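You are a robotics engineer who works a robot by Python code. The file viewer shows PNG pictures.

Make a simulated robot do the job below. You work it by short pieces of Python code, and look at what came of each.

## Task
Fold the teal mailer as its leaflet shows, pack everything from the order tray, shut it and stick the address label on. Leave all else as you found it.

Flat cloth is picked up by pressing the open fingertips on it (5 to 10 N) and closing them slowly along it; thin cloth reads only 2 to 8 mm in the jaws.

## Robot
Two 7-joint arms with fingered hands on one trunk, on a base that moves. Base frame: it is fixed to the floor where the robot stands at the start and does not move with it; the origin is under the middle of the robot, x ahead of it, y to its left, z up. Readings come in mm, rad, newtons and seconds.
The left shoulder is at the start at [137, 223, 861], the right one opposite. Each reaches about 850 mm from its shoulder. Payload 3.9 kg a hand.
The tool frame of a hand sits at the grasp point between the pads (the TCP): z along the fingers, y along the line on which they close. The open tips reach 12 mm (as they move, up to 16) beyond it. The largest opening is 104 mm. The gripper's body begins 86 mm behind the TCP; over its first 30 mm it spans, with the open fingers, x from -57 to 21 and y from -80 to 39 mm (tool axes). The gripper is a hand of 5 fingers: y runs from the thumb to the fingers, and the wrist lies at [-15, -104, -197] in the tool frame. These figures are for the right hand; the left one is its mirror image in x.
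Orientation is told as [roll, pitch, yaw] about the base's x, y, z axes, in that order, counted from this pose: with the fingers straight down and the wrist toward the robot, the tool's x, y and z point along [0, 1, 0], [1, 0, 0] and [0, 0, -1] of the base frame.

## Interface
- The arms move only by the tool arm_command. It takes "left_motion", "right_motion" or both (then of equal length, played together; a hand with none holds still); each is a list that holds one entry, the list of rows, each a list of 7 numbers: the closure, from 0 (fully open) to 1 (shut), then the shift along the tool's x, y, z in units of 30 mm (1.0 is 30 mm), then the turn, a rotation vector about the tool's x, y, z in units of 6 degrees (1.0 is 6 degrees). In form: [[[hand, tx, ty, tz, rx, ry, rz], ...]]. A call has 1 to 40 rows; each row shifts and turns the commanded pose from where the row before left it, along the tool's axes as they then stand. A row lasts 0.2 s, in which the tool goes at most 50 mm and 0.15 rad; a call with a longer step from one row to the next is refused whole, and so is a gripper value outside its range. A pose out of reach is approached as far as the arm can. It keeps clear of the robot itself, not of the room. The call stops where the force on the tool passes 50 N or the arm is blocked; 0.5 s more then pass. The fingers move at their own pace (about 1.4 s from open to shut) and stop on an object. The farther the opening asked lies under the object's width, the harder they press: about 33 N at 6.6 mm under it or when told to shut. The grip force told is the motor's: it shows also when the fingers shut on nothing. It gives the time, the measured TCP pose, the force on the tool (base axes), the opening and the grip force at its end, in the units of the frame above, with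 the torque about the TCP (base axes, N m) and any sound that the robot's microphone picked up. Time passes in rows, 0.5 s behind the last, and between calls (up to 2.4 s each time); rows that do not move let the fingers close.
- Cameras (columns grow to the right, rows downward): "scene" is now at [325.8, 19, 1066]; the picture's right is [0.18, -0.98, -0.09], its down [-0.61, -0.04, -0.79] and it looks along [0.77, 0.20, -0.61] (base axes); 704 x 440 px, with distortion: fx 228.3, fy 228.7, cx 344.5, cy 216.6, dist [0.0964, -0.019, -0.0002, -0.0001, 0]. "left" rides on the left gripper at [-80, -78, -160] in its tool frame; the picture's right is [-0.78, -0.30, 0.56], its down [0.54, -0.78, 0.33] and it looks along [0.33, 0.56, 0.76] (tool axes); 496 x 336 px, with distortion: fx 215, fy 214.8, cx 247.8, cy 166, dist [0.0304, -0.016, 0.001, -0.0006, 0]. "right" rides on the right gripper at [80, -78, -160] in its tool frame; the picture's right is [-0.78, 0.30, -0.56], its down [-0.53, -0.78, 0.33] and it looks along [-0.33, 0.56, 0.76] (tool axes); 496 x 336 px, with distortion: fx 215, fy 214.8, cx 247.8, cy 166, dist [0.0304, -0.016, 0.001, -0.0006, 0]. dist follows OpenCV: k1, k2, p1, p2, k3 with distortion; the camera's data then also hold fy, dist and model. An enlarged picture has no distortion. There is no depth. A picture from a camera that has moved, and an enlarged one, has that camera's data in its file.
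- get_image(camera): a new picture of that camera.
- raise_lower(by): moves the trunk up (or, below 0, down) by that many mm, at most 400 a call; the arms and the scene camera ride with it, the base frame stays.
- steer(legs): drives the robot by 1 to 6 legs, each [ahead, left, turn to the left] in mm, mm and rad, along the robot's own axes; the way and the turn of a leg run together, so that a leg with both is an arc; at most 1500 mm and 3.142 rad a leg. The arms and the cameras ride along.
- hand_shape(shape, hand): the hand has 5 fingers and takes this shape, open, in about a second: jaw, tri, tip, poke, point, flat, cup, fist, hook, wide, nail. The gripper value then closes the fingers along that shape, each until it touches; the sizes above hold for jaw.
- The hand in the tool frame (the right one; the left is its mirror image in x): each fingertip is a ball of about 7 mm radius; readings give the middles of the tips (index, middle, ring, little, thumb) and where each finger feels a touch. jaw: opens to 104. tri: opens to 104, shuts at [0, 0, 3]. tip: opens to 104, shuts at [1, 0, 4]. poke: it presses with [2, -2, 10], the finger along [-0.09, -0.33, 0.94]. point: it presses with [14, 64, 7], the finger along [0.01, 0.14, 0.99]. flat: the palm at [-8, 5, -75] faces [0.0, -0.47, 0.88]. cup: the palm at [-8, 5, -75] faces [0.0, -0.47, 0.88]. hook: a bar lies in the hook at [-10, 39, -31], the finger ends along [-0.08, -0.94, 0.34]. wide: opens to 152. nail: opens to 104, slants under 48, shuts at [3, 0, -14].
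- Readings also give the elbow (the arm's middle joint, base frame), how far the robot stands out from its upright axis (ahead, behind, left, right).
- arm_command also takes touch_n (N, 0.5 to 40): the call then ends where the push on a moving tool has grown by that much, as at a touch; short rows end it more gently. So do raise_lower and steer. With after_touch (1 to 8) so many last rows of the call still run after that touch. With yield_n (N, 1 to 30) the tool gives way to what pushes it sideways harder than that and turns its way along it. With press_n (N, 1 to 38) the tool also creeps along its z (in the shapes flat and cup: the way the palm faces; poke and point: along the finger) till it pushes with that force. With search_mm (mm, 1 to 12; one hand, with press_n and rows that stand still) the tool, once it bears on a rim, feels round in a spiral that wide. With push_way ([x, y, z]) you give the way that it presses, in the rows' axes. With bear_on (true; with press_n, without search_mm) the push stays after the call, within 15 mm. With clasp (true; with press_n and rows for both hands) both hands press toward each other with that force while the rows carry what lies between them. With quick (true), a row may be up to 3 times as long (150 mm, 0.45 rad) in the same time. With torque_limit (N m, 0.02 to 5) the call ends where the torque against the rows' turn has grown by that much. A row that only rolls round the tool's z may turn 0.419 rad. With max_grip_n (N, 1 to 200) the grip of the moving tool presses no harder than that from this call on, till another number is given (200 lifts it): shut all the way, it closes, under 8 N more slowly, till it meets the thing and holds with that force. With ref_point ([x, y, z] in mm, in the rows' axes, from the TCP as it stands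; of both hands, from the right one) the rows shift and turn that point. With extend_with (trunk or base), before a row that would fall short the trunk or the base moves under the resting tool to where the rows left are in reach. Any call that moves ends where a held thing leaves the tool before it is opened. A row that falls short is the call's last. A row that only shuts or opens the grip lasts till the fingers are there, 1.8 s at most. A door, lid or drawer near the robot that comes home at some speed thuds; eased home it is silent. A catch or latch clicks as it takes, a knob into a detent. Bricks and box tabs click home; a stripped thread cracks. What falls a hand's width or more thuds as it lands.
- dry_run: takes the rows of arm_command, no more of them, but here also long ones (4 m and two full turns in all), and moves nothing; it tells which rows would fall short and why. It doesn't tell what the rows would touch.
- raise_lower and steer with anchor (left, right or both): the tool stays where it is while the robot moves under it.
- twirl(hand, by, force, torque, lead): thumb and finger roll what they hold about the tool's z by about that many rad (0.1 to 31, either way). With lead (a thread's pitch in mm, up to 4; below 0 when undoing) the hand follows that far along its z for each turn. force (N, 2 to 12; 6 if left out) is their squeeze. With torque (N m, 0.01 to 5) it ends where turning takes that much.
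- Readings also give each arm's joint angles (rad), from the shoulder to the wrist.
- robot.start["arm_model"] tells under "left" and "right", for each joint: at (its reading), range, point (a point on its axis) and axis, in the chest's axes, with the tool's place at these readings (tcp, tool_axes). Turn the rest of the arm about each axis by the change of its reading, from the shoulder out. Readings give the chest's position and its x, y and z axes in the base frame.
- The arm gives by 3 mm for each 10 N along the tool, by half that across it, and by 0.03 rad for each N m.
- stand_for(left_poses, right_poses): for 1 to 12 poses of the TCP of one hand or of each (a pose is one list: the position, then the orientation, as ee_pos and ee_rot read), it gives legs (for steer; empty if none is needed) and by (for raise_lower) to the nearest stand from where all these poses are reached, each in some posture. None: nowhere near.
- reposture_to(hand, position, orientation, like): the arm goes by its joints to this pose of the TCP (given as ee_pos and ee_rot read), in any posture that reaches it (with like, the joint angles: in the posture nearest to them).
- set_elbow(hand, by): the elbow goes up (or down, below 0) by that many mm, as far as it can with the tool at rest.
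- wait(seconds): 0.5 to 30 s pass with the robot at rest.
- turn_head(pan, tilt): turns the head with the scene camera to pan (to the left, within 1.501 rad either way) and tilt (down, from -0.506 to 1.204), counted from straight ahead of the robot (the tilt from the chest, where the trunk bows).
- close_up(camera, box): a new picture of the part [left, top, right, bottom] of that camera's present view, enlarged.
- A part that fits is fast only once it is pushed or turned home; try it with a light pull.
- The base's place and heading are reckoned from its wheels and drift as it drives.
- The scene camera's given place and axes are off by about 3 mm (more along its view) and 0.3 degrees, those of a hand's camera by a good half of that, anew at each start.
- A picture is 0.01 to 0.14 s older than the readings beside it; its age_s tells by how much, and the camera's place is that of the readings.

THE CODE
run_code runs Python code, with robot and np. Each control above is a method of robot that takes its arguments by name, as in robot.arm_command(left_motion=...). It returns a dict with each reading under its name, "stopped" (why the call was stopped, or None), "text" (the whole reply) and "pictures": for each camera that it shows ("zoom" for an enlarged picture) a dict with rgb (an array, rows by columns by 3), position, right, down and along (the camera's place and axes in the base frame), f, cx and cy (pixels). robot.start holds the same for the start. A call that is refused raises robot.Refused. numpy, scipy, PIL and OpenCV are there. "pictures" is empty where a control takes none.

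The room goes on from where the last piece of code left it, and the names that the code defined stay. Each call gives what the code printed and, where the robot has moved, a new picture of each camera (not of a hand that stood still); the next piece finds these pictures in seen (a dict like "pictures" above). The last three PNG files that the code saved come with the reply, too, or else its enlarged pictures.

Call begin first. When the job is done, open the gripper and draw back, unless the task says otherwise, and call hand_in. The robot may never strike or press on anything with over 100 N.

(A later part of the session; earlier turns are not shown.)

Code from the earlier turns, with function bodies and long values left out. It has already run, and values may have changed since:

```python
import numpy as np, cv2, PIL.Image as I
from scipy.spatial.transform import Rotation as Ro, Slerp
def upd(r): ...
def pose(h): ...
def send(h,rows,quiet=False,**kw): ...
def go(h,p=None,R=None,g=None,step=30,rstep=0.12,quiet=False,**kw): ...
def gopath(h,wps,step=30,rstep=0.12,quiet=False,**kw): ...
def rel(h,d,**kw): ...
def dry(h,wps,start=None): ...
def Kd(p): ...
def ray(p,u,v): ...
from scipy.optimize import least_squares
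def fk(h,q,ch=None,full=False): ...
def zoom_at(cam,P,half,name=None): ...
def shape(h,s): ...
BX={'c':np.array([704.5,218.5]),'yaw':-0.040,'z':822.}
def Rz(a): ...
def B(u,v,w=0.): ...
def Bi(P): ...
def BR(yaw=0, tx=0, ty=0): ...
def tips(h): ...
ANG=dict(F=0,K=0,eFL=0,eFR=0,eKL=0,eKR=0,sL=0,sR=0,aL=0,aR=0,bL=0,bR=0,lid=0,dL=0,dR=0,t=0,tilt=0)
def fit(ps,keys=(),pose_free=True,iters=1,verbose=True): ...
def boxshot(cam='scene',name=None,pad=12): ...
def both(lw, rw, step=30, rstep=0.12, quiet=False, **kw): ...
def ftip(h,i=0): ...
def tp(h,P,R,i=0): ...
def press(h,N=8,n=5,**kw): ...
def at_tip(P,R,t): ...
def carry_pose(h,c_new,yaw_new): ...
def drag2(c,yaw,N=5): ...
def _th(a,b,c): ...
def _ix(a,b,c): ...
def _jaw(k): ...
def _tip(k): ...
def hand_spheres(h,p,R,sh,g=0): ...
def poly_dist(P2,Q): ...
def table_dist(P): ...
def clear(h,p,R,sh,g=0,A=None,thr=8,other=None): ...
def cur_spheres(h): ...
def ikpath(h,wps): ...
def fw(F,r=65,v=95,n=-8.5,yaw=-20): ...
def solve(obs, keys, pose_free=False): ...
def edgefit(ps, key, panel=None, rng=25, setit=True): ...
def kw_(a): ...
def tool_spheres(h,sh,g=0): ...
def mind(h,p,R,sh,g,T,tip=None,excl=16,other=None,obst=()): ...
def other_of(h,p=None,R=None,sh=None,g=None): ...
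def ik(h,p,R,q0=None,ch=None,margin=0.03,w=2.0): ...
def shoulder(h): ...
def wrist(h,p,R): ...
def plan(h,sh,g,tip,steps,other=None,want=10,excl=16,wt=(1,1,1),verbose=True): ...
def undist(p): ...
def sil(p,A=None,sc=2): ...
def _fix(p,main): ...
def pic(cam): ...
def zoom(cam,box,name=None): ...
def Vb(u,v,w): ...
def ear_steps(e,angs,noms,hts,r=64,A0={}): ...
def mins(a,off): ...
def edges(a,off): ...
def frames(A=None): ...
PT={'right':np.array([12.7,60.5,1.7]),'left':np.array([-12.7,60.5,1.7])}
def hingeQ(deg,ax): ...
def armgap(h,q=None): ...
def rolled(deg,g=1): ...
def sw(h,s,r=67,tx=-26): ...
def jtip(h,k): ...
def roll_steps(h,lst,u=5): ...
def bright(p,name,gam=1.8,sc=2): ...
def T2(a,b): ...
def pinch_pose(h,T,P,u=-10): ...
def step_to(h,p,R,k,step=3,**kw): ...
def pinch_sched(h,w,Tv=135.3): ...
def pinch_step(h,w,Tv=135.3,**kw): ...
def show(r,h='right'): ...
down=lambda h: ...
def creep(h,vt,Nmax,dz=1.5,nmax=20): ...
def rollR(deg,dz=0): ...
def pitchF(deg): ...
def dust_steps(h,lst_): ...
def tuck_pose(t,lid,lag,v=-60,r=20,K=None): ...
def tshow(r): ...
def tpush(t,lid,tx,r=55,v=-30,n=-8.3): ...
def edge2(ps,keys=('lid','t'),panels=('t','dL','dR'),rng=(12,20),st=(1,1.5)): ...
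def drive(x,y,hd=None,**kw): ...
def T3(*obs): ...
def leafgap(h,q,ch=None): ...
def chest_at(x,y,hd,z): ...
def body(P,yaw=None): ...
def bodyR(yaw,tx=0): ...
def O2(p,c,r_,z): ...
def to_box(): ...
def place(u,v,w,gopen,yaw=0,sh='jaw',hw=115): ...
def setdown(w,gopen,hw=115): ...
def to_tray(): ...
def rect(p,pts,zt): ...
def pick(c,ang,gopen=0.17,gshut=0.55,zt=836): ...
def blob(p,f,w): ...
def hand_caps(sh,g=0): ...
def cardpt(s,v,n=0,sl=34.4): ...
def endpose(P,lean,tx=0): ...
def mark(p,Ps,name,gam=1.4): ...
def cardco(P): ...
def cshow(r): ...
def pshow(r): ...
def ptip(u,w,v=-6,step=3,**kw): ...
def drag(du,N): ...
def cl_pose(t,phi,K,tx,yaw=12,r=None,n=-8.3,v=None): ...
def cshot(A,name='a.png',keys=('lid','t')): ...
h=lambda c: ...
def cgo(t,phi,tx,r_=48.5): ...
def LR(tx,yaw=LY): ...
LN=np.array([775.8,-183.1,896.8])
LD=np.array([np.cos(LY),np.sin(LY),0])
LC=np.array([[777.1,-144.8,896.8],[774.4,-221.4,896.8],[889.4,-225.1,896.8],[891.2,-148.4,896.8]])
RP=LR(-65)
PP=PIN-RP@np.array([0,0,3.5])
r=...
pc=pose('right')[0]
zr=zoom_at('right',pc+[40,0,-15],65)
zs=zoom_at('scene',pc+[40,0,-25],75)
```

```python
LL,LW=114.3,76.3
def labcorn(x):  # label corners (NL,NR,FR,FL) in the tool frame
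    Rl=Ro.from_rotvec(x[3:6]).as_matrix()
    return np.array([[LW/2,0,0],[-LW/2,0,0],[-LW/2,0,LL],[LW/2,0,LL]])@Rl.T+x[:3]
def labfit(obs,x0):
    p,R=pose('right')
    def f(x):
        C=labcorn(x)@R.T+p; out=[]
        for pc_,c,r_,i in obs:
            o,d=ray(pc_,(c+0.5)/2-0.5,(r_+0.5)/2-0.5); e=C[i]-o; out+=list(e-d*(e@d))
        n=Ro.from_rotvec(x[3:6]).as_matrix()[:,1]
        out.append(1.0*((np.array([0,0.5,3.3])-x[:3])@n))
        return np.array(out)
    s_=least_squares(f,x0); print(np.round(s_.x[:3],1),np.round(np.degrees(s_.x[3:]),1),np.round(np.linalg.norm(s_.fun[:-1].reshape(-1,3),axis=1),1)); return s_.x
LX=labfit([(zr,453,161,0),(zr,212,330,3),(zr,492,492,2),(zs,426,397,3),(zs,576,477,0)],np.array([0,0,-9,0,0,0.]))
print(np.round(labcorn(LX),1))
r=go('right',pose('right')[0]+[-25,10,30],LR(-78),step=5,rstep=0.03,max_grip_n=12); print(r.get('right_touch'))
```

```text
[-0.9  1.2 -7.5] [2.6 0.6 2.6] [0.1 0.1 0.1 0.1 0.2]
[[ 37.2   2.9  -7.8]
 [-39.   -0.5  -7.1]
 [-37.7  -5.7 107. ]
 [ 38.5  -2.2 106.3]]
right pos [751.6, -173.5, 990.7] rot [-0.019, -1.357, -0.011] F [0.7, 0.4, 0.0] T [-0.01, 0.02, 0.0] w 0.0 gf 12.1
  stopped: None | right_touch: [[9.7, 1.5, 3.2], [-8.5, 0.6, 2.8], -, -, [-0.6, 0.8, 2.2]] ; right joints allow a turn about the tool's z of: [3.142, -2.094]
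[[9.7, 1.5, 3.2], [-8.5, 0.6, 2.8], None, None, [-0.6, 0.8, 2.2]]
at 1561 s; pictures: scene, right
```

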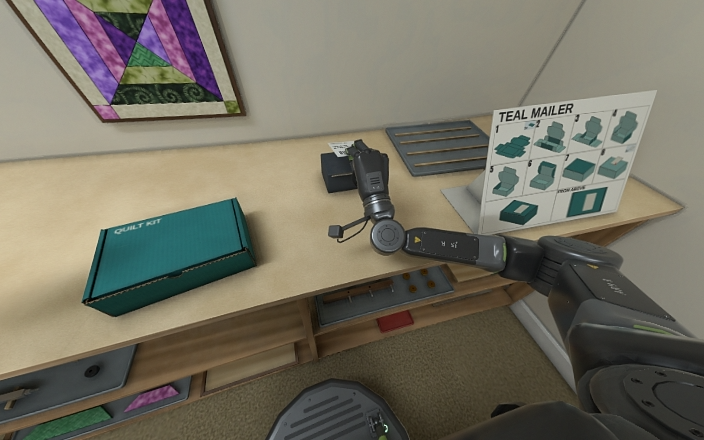

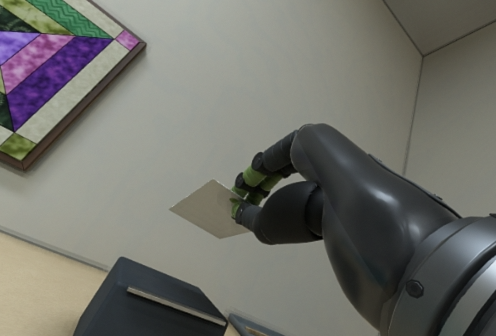

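```python
def lay_pose(alpha,gap=0.,du=0.,dv=0.,dyaw=0.,x=None):
    # TCP pose with the label's far edge level, at its place on the lid, tilted by alpha
    x=LX if x is None else x
    Rl=BR(dyaw,-90+alpha); far=B(LL/2+du,-20.3+dv,LIDW+gap); near=far-Rl[:,2]*LL
    R=Rl@Ro.from_rotvec(x[3:6]).as_matrix().T
    return near-R@x[:3],R
LIDW=75.8
p,R=lay_pose(17)
print(np.round(Bi(p)),np.round(wrist('right',p,R)),clear('right',p,R,'tip',1.0,thr=25))
for bx,by in ((150,215),(120,215),(150,280),(120,280),(120,340)):
  for z in (1106,1030):
    ch=chest_at(bx,by,0.085,z); q,e,er=ik('right',p,R,None,ch); pts=fk('right',q,ch,full=True)[2]
    print(bx,by,z,np.round(q,2),round(e,1),round(er,3),'elbow',np.round(pts[3]))
print(r['stands out'])
```

```text
[-45. -20. 106.] [422. 157. 877.] [('thumb', 'F', 6.8), ('thumb', 'lid', 10.4), ('thumb', 't', 10.4)]
150 215 1106 [ 0.74  0.56 -1.41  2.09 -1.23 -1.36  1.55] 0.0 0.0 elbow [ 395. -145.  874.]
150 215 1030 [ 0.87  0.55 -1.35  2.25 -1.03 -1.4   1.36] 0.0 0.0 elbow [ 424. -142.  824.]
120 215 1106 [ 0.79  0.55 -1.39  2.02 -1.19 -1.31  1.6 ] 0.0 0.0 elbow [ 376. -143.  882.]
120 215 1030 [ 0.92  0.56 -1.33  2.17 -0.99 -1.34  1.41] 0.0 0.0 elbow [ 402. -143.  833.]
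150 280 1106 [ 0.71  0.77 -1.39  2.18 -1.24 -1.32  1.67] 0.0 0.0 elbow [ 370. -141.  903.]
150 280 1030 [ 0.84  0.79 -1.32  2.35 -1.03 -1.34  1.48] 0.0 0.0 elbow [ 393. -144.  851.]
120 280 1106 [ 0.76  0.76 -1.36  2.11 -1.2  -1.27  1.71] 0.0 0.0 elbow [ 351. -136.  908.]
120 280 1030 [ 0.89  0.79 -1.29  2.27 -0.98 -1.28  1.53] 0.0 0.0 elbow [ 371. -142.  858.]
120 340 1106 [ 0.74  0.95 -1.34  2.15 -1.23 -1.23  1.86] 0.0 0.0 elbow [ 324. -123.  940.]
120 340 1030 [ 0.85  1.01 -1.26  2.32 -1.   -1.21  1.69] 0.0 0.0 elbow [ 334. -133.  891.]
[590.0, 405.0, 623.0, 532.0]
at 1561 s; pictures: none, as the robot has not moved
```

```python
r=drive(135,240,0.085); print(r['robot x, y, heading'],r['stopped'],r['right_ee_pos'],r.get('right_touch'),r['left_ee_pos'])
r=upd(robot.turn_head(pan=0.0,tilt=0.75))
z=boxshot(pad=25); bright(z,'box.png',1.2,2)
```

```text
base [131.9, 240.8, 0.084] None
[131.9, 240.8, 0.084] None [721.6, 99.2, 990.6] [[9.2, 1.1, 3.4], [-7.3, 1.4, 2.8], None, None, [0.3, 1.2, 3.2]] [525.8, 699.7, 1019.2]
at 1569 s; pictures: scene, right, left, box.png
```

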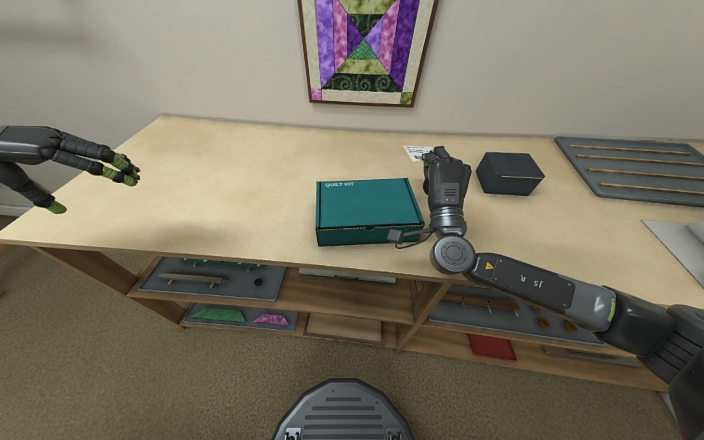

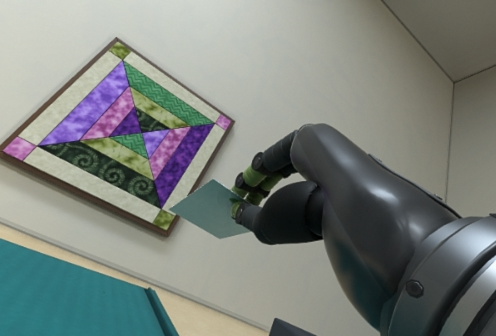

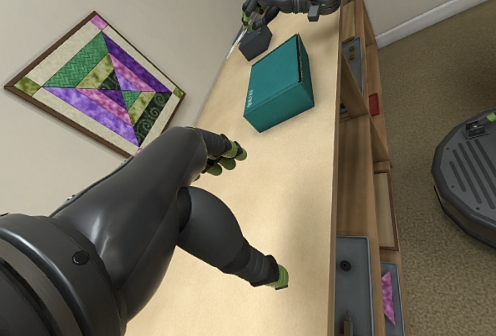

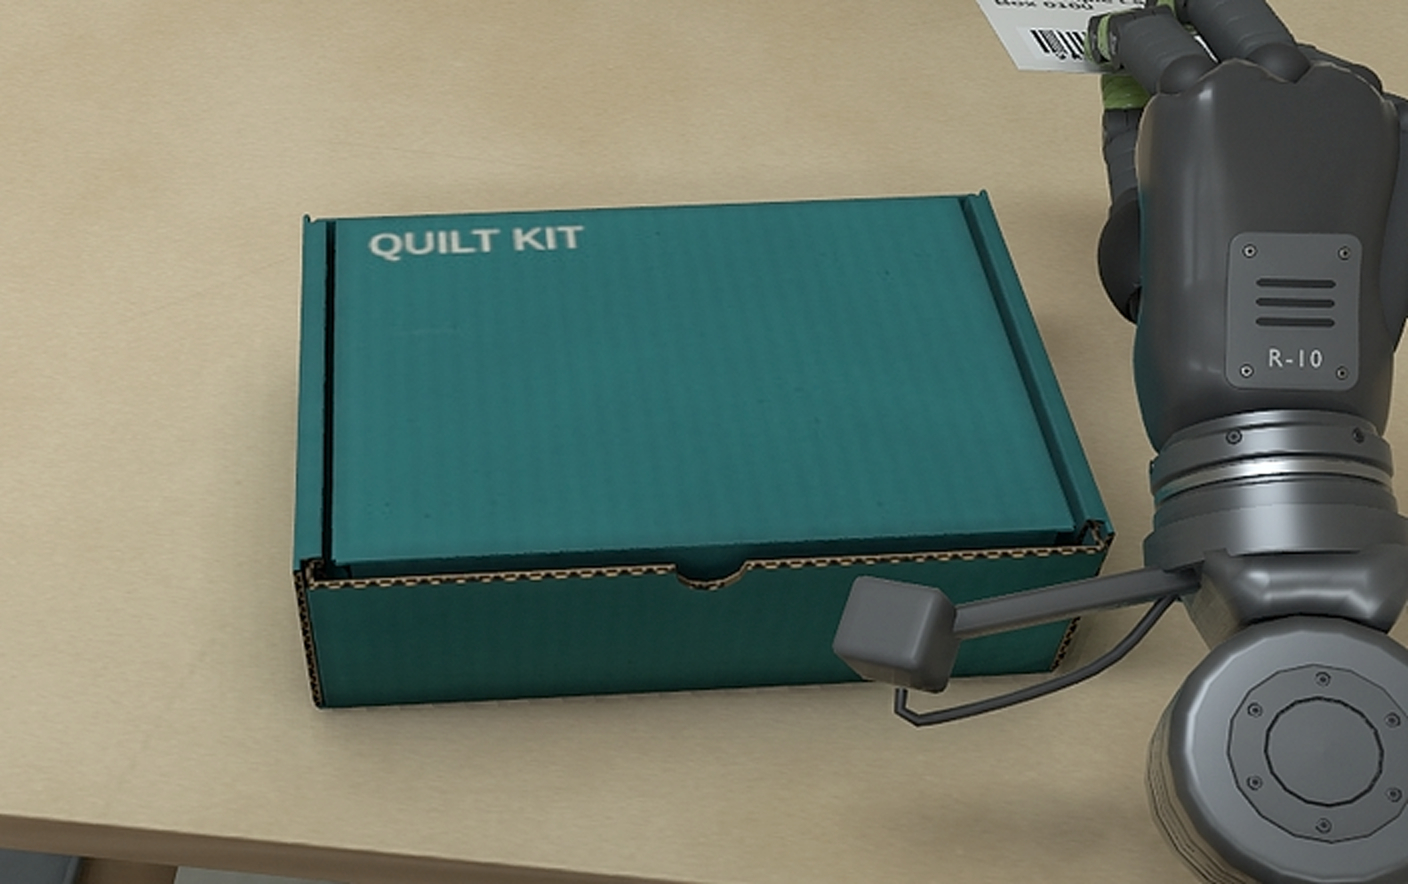

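```python
lid=np.array([O2(z,c,r_,897.7) for c,r_ in [(336,221),(956,197),(1073,527),(334,558)]])
out=np.array([O2(z,c,r_,897.7) for c,r_ in [(304,217),(986,191),(1109,521),(295,561)]])
print(np.round([Bi(x) for x in lid],1)); print(np.round([Bi(x) for x in out],1))
print(ANG); c0=(BX['c'].copy(),BX['yaw'])
fit(z,[]); 
print(np.round([Bi(x) for x in lid],1)); print(np.round([Bi(x) for x in out],1))
print('floor corner',np.round(Bi(O2(z,319,708,820.5)),1))
pc=pose('right')[0]
zr=zoom_at('right',pc+[40,0,-10],65); C=labcorn(LX)@pose('right')[1].T+pc; mark(zr,C,'zr.png')
zs=zoom_at('scene',pc+[40,0,-10],75); mark(zs,C,'zs.png')
```

```text
[[  78.1  119.4   75.7]
 [  79.7 -112.4   75.7]
 [ -80.6 -113.3   75.7]
 [ -80.6  118.3   75.7]]
[[  81.1  131.2   75.7]
 [  82.6 -124.5   75.7]
 [ -78.8 -125.2   75.7]
 [ -81.1  130.3   75.7]]
{'F': 85.57077043052074, 'K': 90, 'eFL': 90, 'eFR': 90, 'eKL': 90, 'eKR': 90, 'sL': 90, 'sR': 90, 'aL': 90, 'aR': 90, 'bL': 90, 'bR': 90, 'lid': 90.9288231678634, 'dL': 97, 'dR': 92, 't': 88, 'tilt': 0}
fit c [675.681 232.781] yaw 0.1435 {} score 0.981
[[  79.5  115.6   75.7]
 [  79.6 -116.2   75.7]
 [ -80.7 -116.    75.7]
 [ -79.3  115.5   75.7]]
[[  82.5  127.4   75.7]
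 [  82.4 -128.3   75.7]
 [ -79.  -128.    75.7]
 [ -79.7  127.5   75.7]]
floor corner [-82.7 126.4  -1.5]
at 1574 s; pictures: zr.png, zs.png
```

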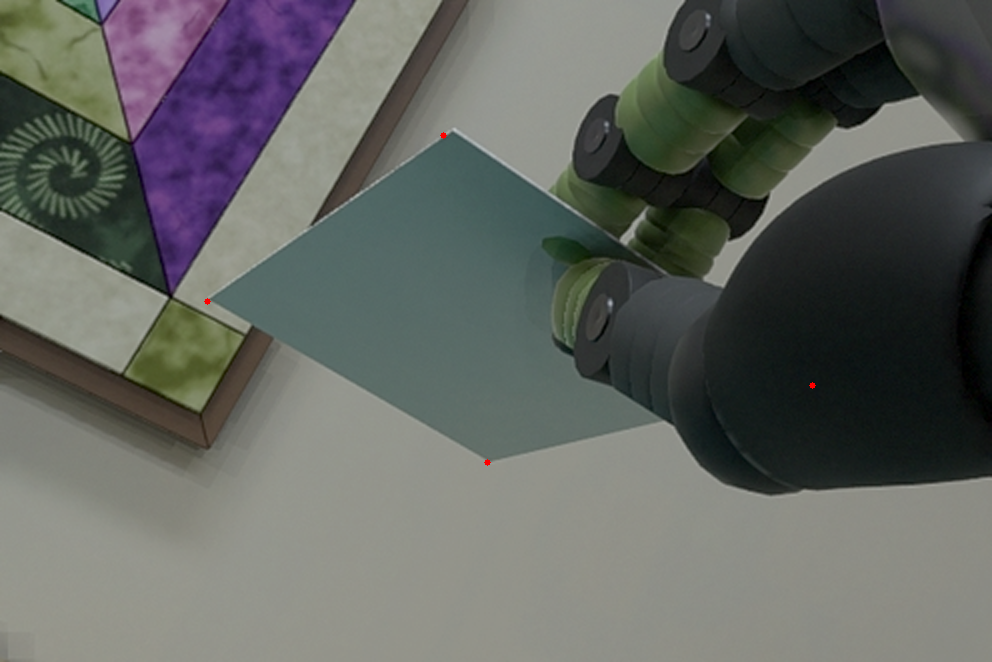

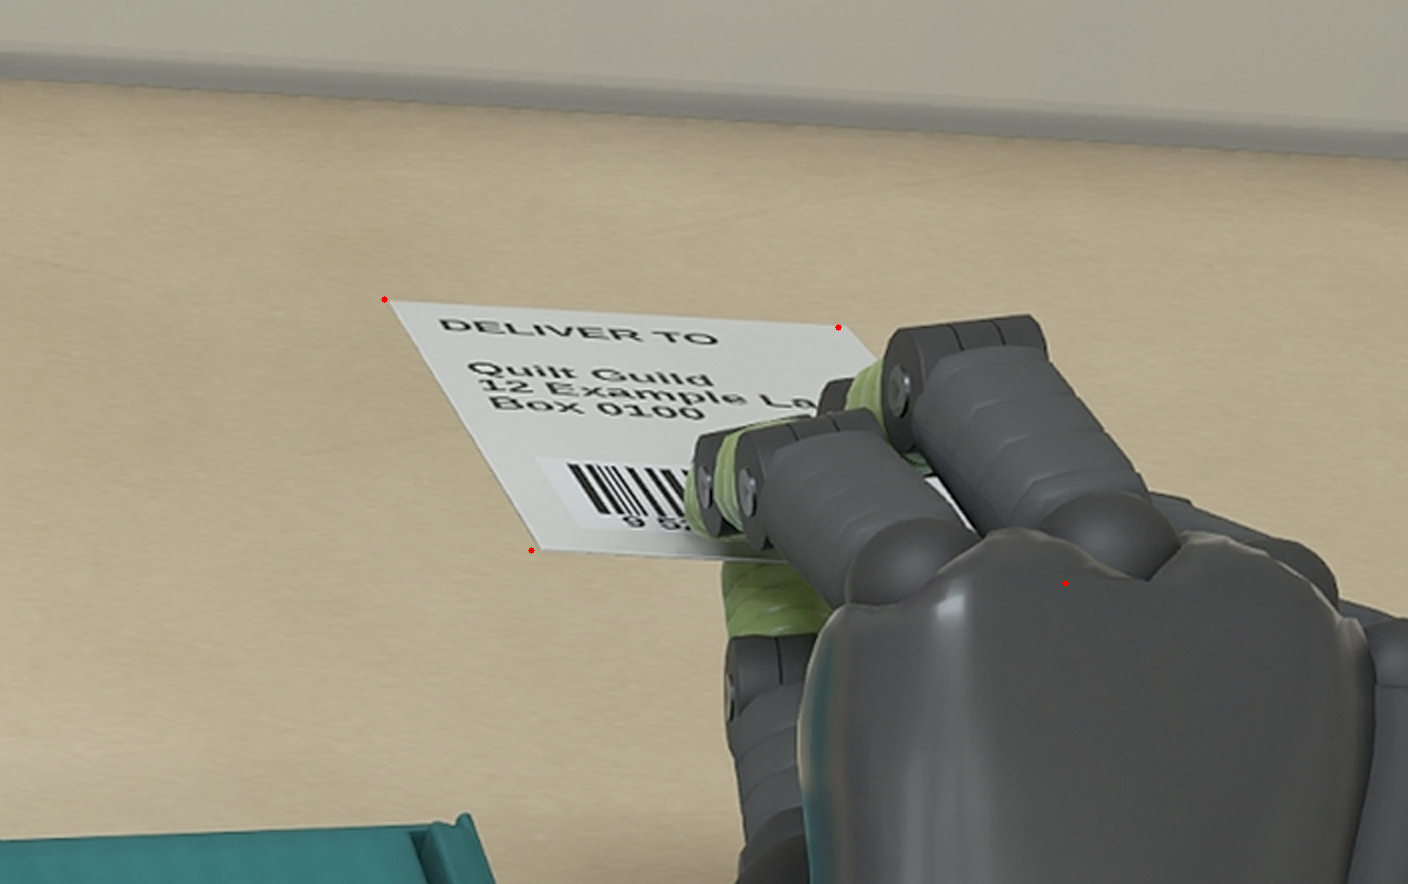

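```python
LX=labfit([(zr,455,129,0),(zr,210,299,3),(zr,491,461,2),(zs,389,300,3),(zs,846,325,2),(zs,542,548,0)],LX)
p,R=lay_pose(18,gap=15)
print(clear('right',p,R,'tip',1.0,thr=30))
r=gopath('right',[(p+[0,0,45],R)],step=10,rstep=0.04,max_grip_n=12)
r=go('right',p,R,step=5,touch_n=3,max_grip_n=12); print(r.get('right_touch'),r['right_elbow'])
shape('left','point')
RL=BR(-85,-10); pl=at_tip(B(45,45,76+55),RL,PT['left'])
print(ikpath('left',[(pl,RL)]),clear('left',pl,RL,'point',thr=30,other=hand_spheres('right',p,R,'tip',1.)))
print(dry('left',[(pl,RL)]))
```

```text
[-1.8  1.8 -8.7] [2.7 0.8 2.6] [0.5 0.5 0.1 0.1 0.5 0.4]
[('thumb', 'F', 21.5), ('thumb', 'lid', 26.5), ('thumb', 't', 26.5)]
right pos [633.4, 208.3, 989.3] rot [-0.175, -1.299, 0.31] F [-0.9, -0.1, 0.3] T [-0.01, 0.0, 0.0] w 0.0 gf 12.0
  stopped: None | right_touch: [[8.7, 1.0, 3.2], [-7.4, 0.8, 2.7], -, -, [0.0, 0.9, 2.9]] ; right joints allow a turn about the tool's z of: [2.094, -3.665]
right pos [636.2, 208.6, 943.9] rot [-0.169, -1.302, 0.308] F [-0.2, -0.3, 0.4] T [-0.03, 0.02, -0.01] w 0.4 gf 12.5
  stopped: None | right_touch: [[9.5, 2.2, 4.8], [-9.3, 0.9, 2.3], -, -, [0.5, 0.9, 2.1]] ; right joints allow a turn about the tool's z of: [2.094, -3.665]
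[[9.5, 2.2, 4.8], [-9.3, 0.9, 2.3], None, None, [0.5, 0.9, 2.1]] [377.2, -142.0, 897.3]
[(array([ 1.51,  0.47, -1.22,  1.17,  1.91, -1.18, -0.83]), np.float64(0.0), np.float64(0.0))] []
every row is in reach
left fingertips at the last pose, as now bent (base frame): [[714.0, 279.0, 955.0], [719.0, 362.0, 996.0], [733.0, 369.0, 1001.0], [746.0, 372.0, 1003.0], [702.0, 312.0, 975.0]]
at 1584 s; pictures: scene, right, left
```

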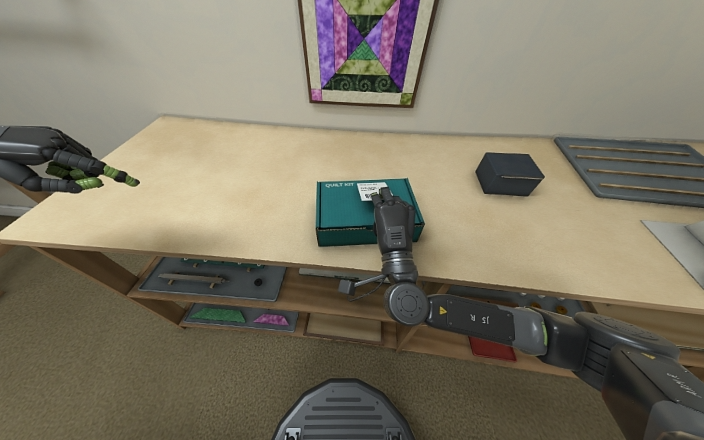

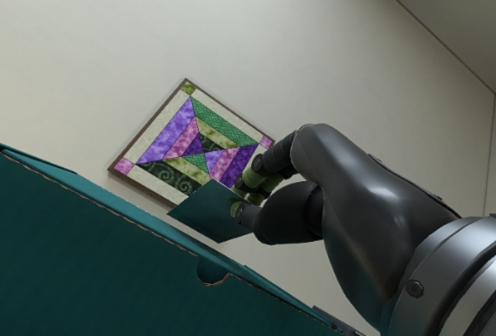

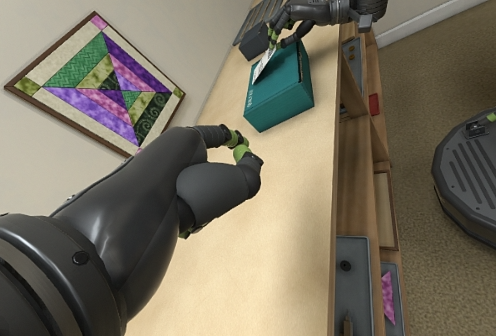

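```python
r=gopath('left',[(pl+[0,60,50],RL),(pl,RL)],step=25,rstep=0.08)
def labworld(): 
    p,R=pose('right'); return labcorn(LX)@R.T+p
TGT=np.array([B(a*LL/2,-20.3+b*LW/2,LIDW) for a,b in ((-1,1),(-1,-1),(1,-1),(1,1))])
def lidpts(): return np.array([B(u,v,75.7) for u,v in ((79.5,115.8),(79.5,-115.8),(-80,-115.8),(-80,115.8))])
C=labworld(); print(np.round([Bi(c) for c in C],1))
zs=zoom_at('scene',B(0,-10,85),95); mark(zs,np.vstack([C,TGT,lidpts()]),'zs.png')
zl=zoom_at('left',B(-15,-20,90),85); mark(zl,np.vstack([C,TGT,lidpts()]),'zl.png')
zr=zoom_at('right',B(-15,-20,95),55); mark(zr,np.vstack([C,TGT]),'zr.png',gam=1.8)
```

```text
left pos [714.1, 346.1, 944.2] rot [0.003, -0.176, -1.343] F [0.2, 0.4, 0.0] T [-0.01, 0.0, 0.0] w 96.1 gf 0.1
  stopped: None | right_touch: [[9.3, 0.2, 3.3], [-8.8, 0.5, 2.8], -, -, [0.2, 0.4, 3.3]] ; left joints allow a turn about the tool's z of: [0.873, -3.491]
[[-50.   16.7 124.8]
 [-50.  -59.6 124.6]
 [ 58.8 -59.4  89.3]
 [ 58.7  16.9  89.5]]
at 1589 s; pictures: scene, left, zs.png, zl.png, zr.png
```

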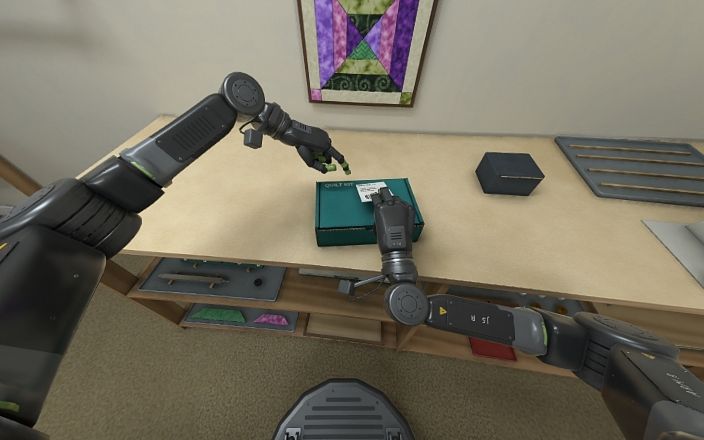

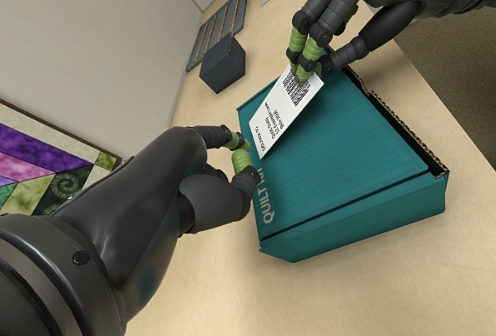

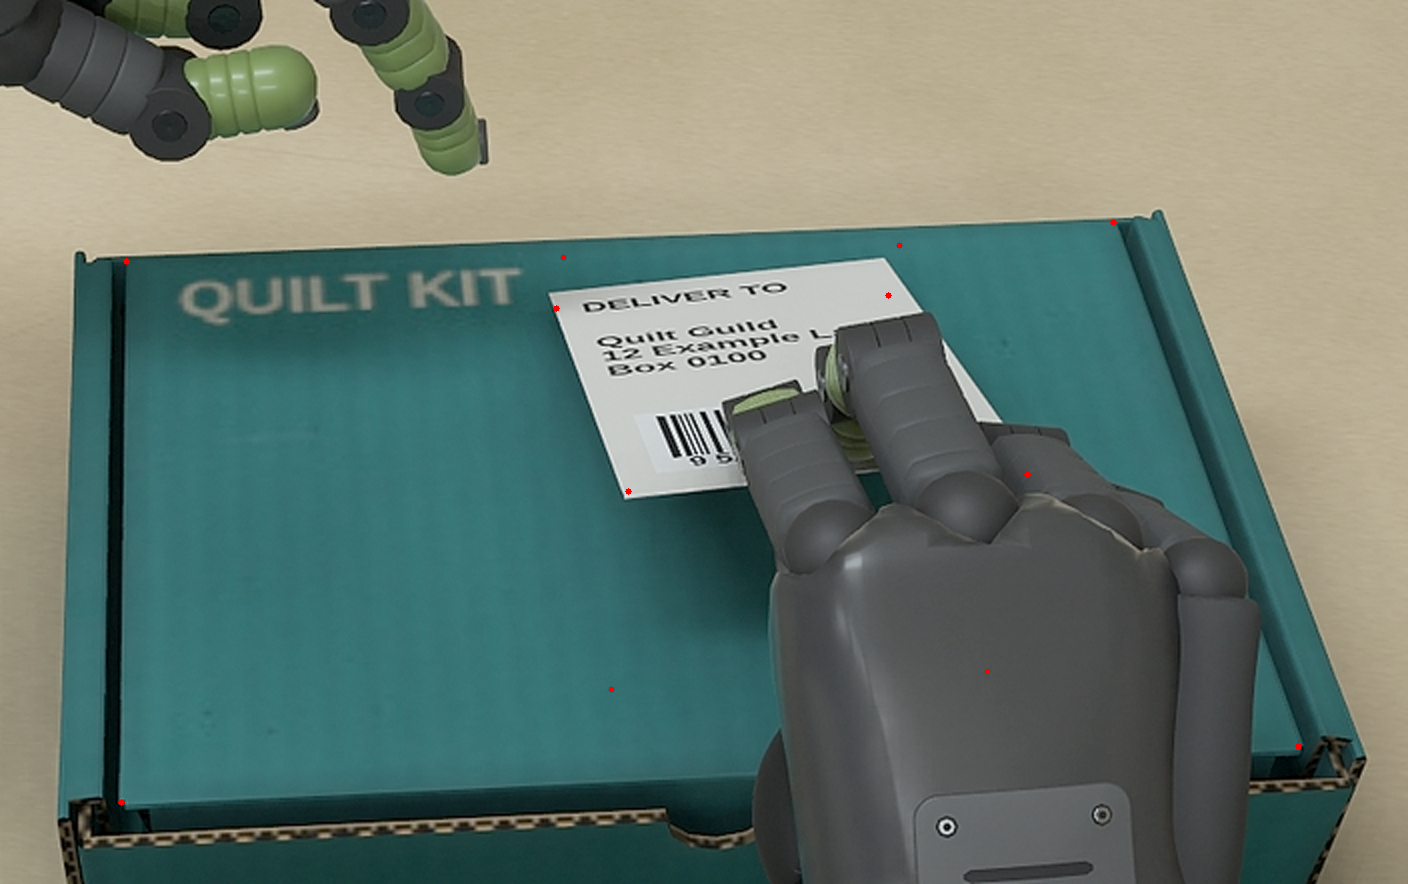

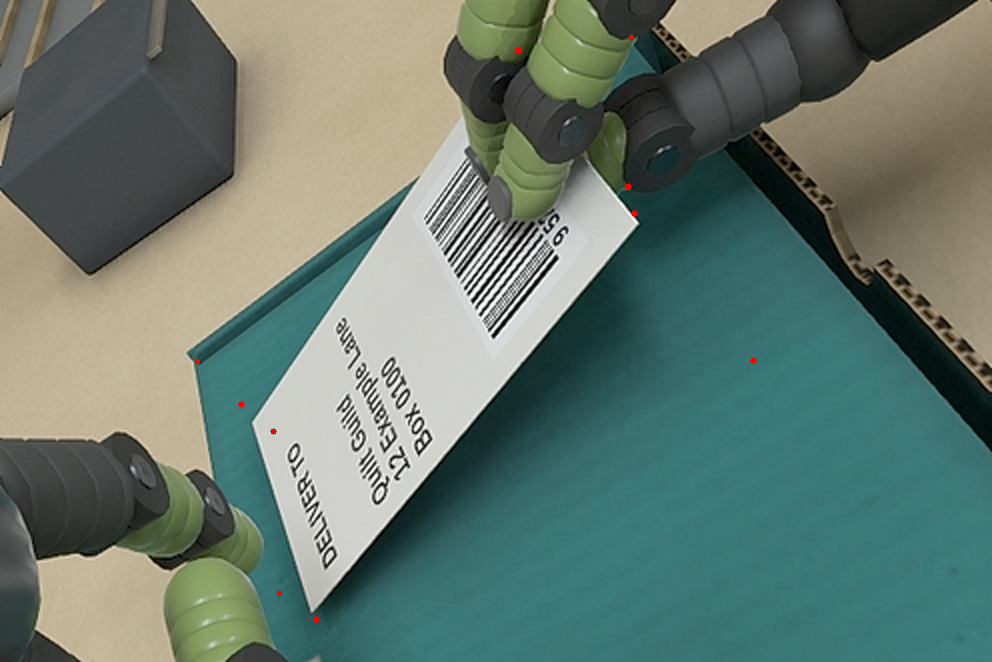

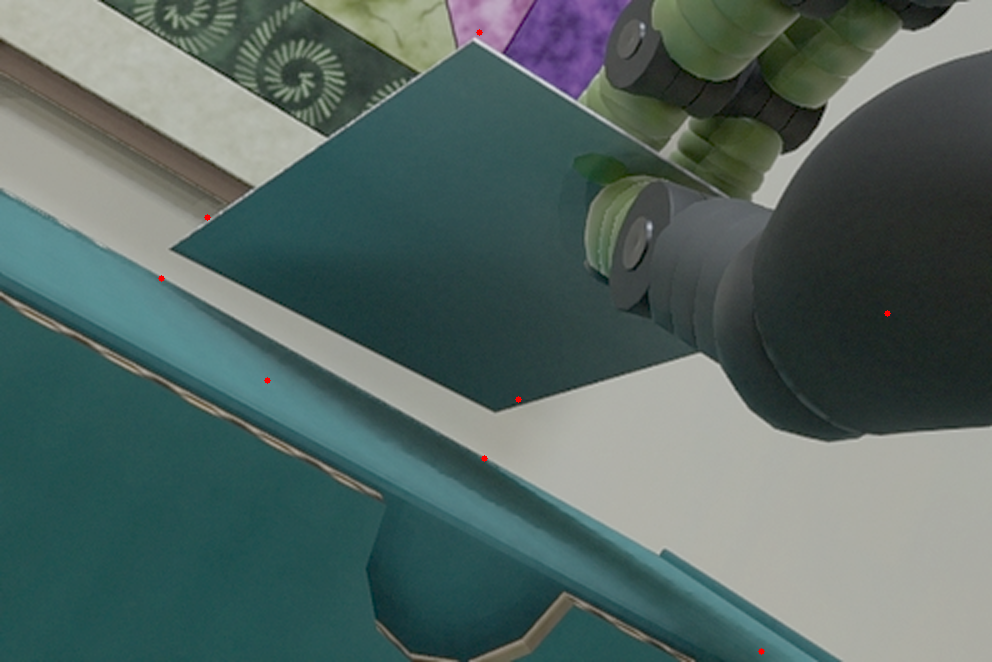

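```python
LX=labfit([(zs,549,293,3),(zs,883,258,2),(zs,625,498,0),(zl,312,611,3),(zl,252,423,2),(zl,638,222,0),(zr,474,40,0),(zr,170,249,3),(zr,496,411,2)],LX)
print(np.round([Bi(c) for c in labworld()],1))
p,R=lay_pose(19,gap=5.5)
print(clear('right',p,R,'tip',1.0,thr=30))
r=go('right',p,R,step=2,rstep=0.015,max_grip_n=12)
def look3():
    global zs,zl,zr
    C=labworld(); print(np.round([Bi(c) for c in C],1))
    zs=zoom_at('scene',B(0,-10,85),95); mark(zs,np.vstack([C,TGT,lidpts()]),'zs.png')
    zl=zoom_at('left',B(-15,-20,90),85); mark(zl,np.vstack([C,TGT,lidpts()]),'zl.png')
    zr=zoom_at('right',B(-15,-20,95),55); mark(zr,np.vstack([C,TGT]),'zr.png',gam=1.8)
look3()
```

```text
[-1.5  2.2 -7.5] [ 6.1  2.3 -0.8] [0.3 0.4 0.3 0.7 0.6 0.5 0.4 0.1 0.4]
[[-50.4  17.  123.1]
 [-47.1 -59.1 126.5]
 [ 59.3 -56.4  84.6]
 [ 55.9  19.8  81.1]]
[('thumb', 'F', 12.6), ('thumb', 'lid', 17.8), ('thumb', 't', 17.8)]
right pos [633.8, 207.9, 939.2] rot [0.013, -1.342, 0.097] F [0.2, 0.5, 0.3] T [0.0, -0.01, 0.01] w 0.1 gf 12.0
  stopped: None | right_touch: [[10.7, 0.4, 2.4], [-9.0, 0.1, 2.6], -, -, [1.3, -0.1, 2.9]] ; right joints allow a turn about the tool's z of: [2.094, -3.84]
[[-52.2  18.3 121.1]
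 [-51.5 -58.  121. ]
 [ 56.4 -57.   83.4]
 [ 55.7  19.3  83.5]]
at 1592 s; pictures: scene, right, zs.png, zl.png, zr.png
```

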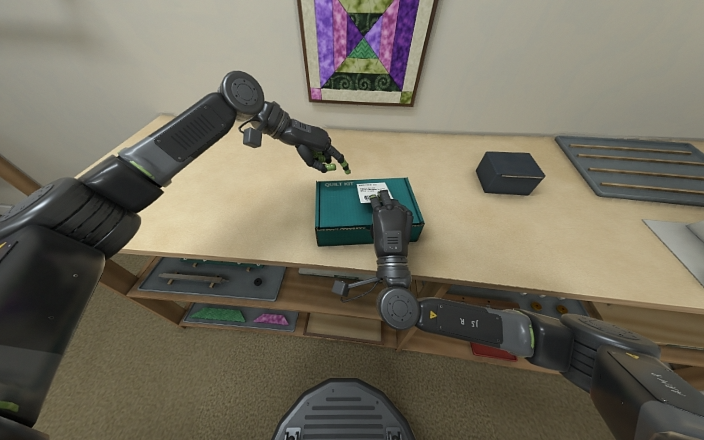

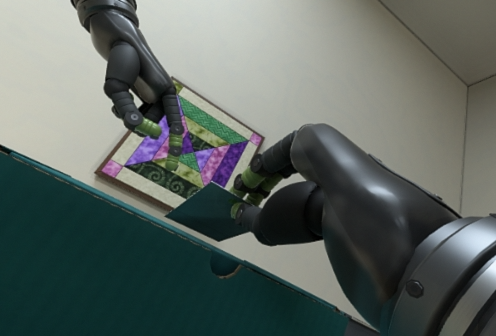

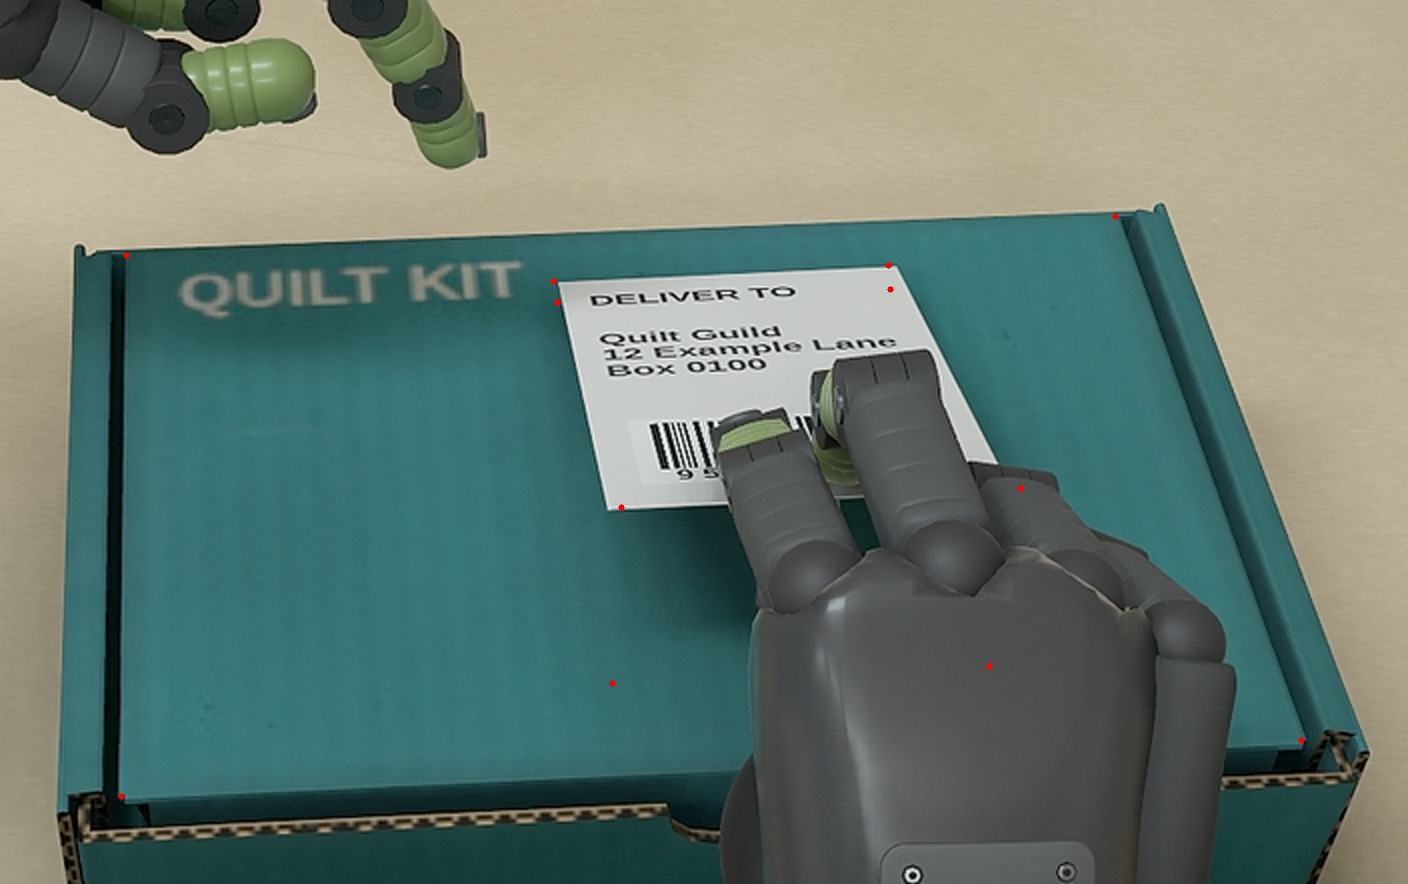

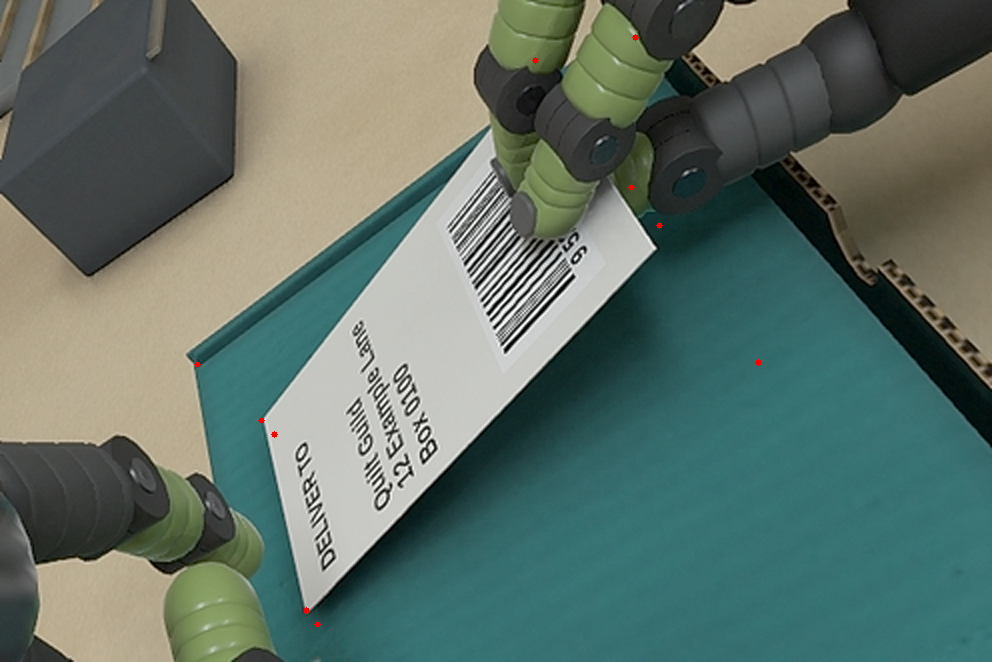

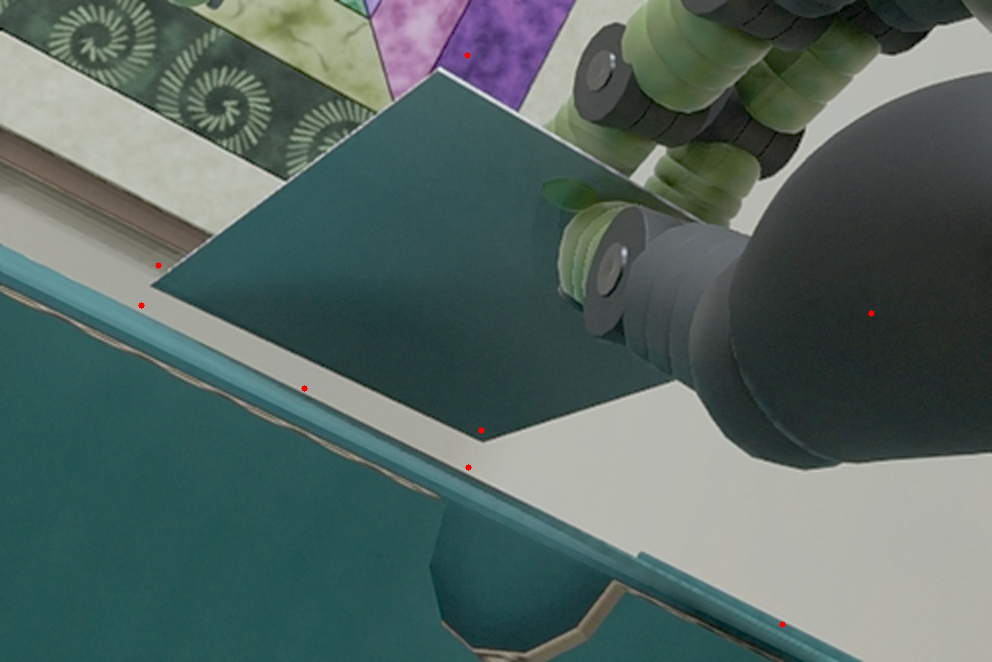

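```python
LX=labfit([(zs,558,282,3),(zs,896,266,2),(zs,608,511,0),(zl,308,612,3),(zl,264,421,2),(zl,656,248,0),(zr,439,69,0),(zr,151,286,3),(zr,484,442,2)],LX)
C=np.array([Bi(c) for c in labworld()]); print(np.round(C,1))
ax=(C[2]+C[3]-C[0]-C[1])/2; yw=np.degrees(np.arctan2(ax[1],ax[0])); far=(C[2]+C[3])/2; print('yaw',yw,'far',far)
p,R=pose('right'); Q=Rz(-np.radians(yw)*0.8); fw=B(*far)
p1=B(LL/2,-20.3,LIDW-1.5)+Q@(p-fw); R1=Q@R
print(np.round(Bi(p1)-Bi(p),1),clear('right',p1,R1,'tip',1.0,thr=30))
r=gopath('right',[(p1+[0,0,4.5],R1),(p1,R1)],step=1.2,rstep=0.01,max_grip_n=12)
look3()
```

```text
[ 0.4  0.9 -5.8] [ 6.5  0.6 -1.9] [0.9 0.7 0.5 1.1 0.6 0.1 0.3 0.5 0.5]
[[-49.9  20.1 118.4]
 [-51.  -56.2 120.4]
 [ 56.6 -58.7  82. ]
 [ 57.7  17.5  80. ]]
yaw -1.3473152218035818 far [ 57.181 -20.609  81.009]
[-0.1 -1.6 -6.7] [('thumb', 'F', 9.8), ('thumb', 'lid', 14.0), ('thumb', 't', 14.0)]
right pos [635.8, 206.9, 931.7] rot [0.016, -1.342, 0.106] F [0.4, -0.4, -0.9] T [-0.01, 0.04, -0.03] w 0.1 gf 11.9
  stopped: None | right_touch: [[9.4, -0.2, 2.8], [-8.4, 1.9, 2.7], -, -, [1.0, -0.6, 3.0]] ; right joints allow a turn about the tool's z of: [2.094, -3.665]
[[-48.5  18.7 110.9]
 [-48.7 -57.6 112.9]
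 [ 58.9 -58.8  74.5]
 [ 59.1  17.5  72.5]]
at 1593 s; pictures: scene, right, zs.png, zl.png, zr.png
```

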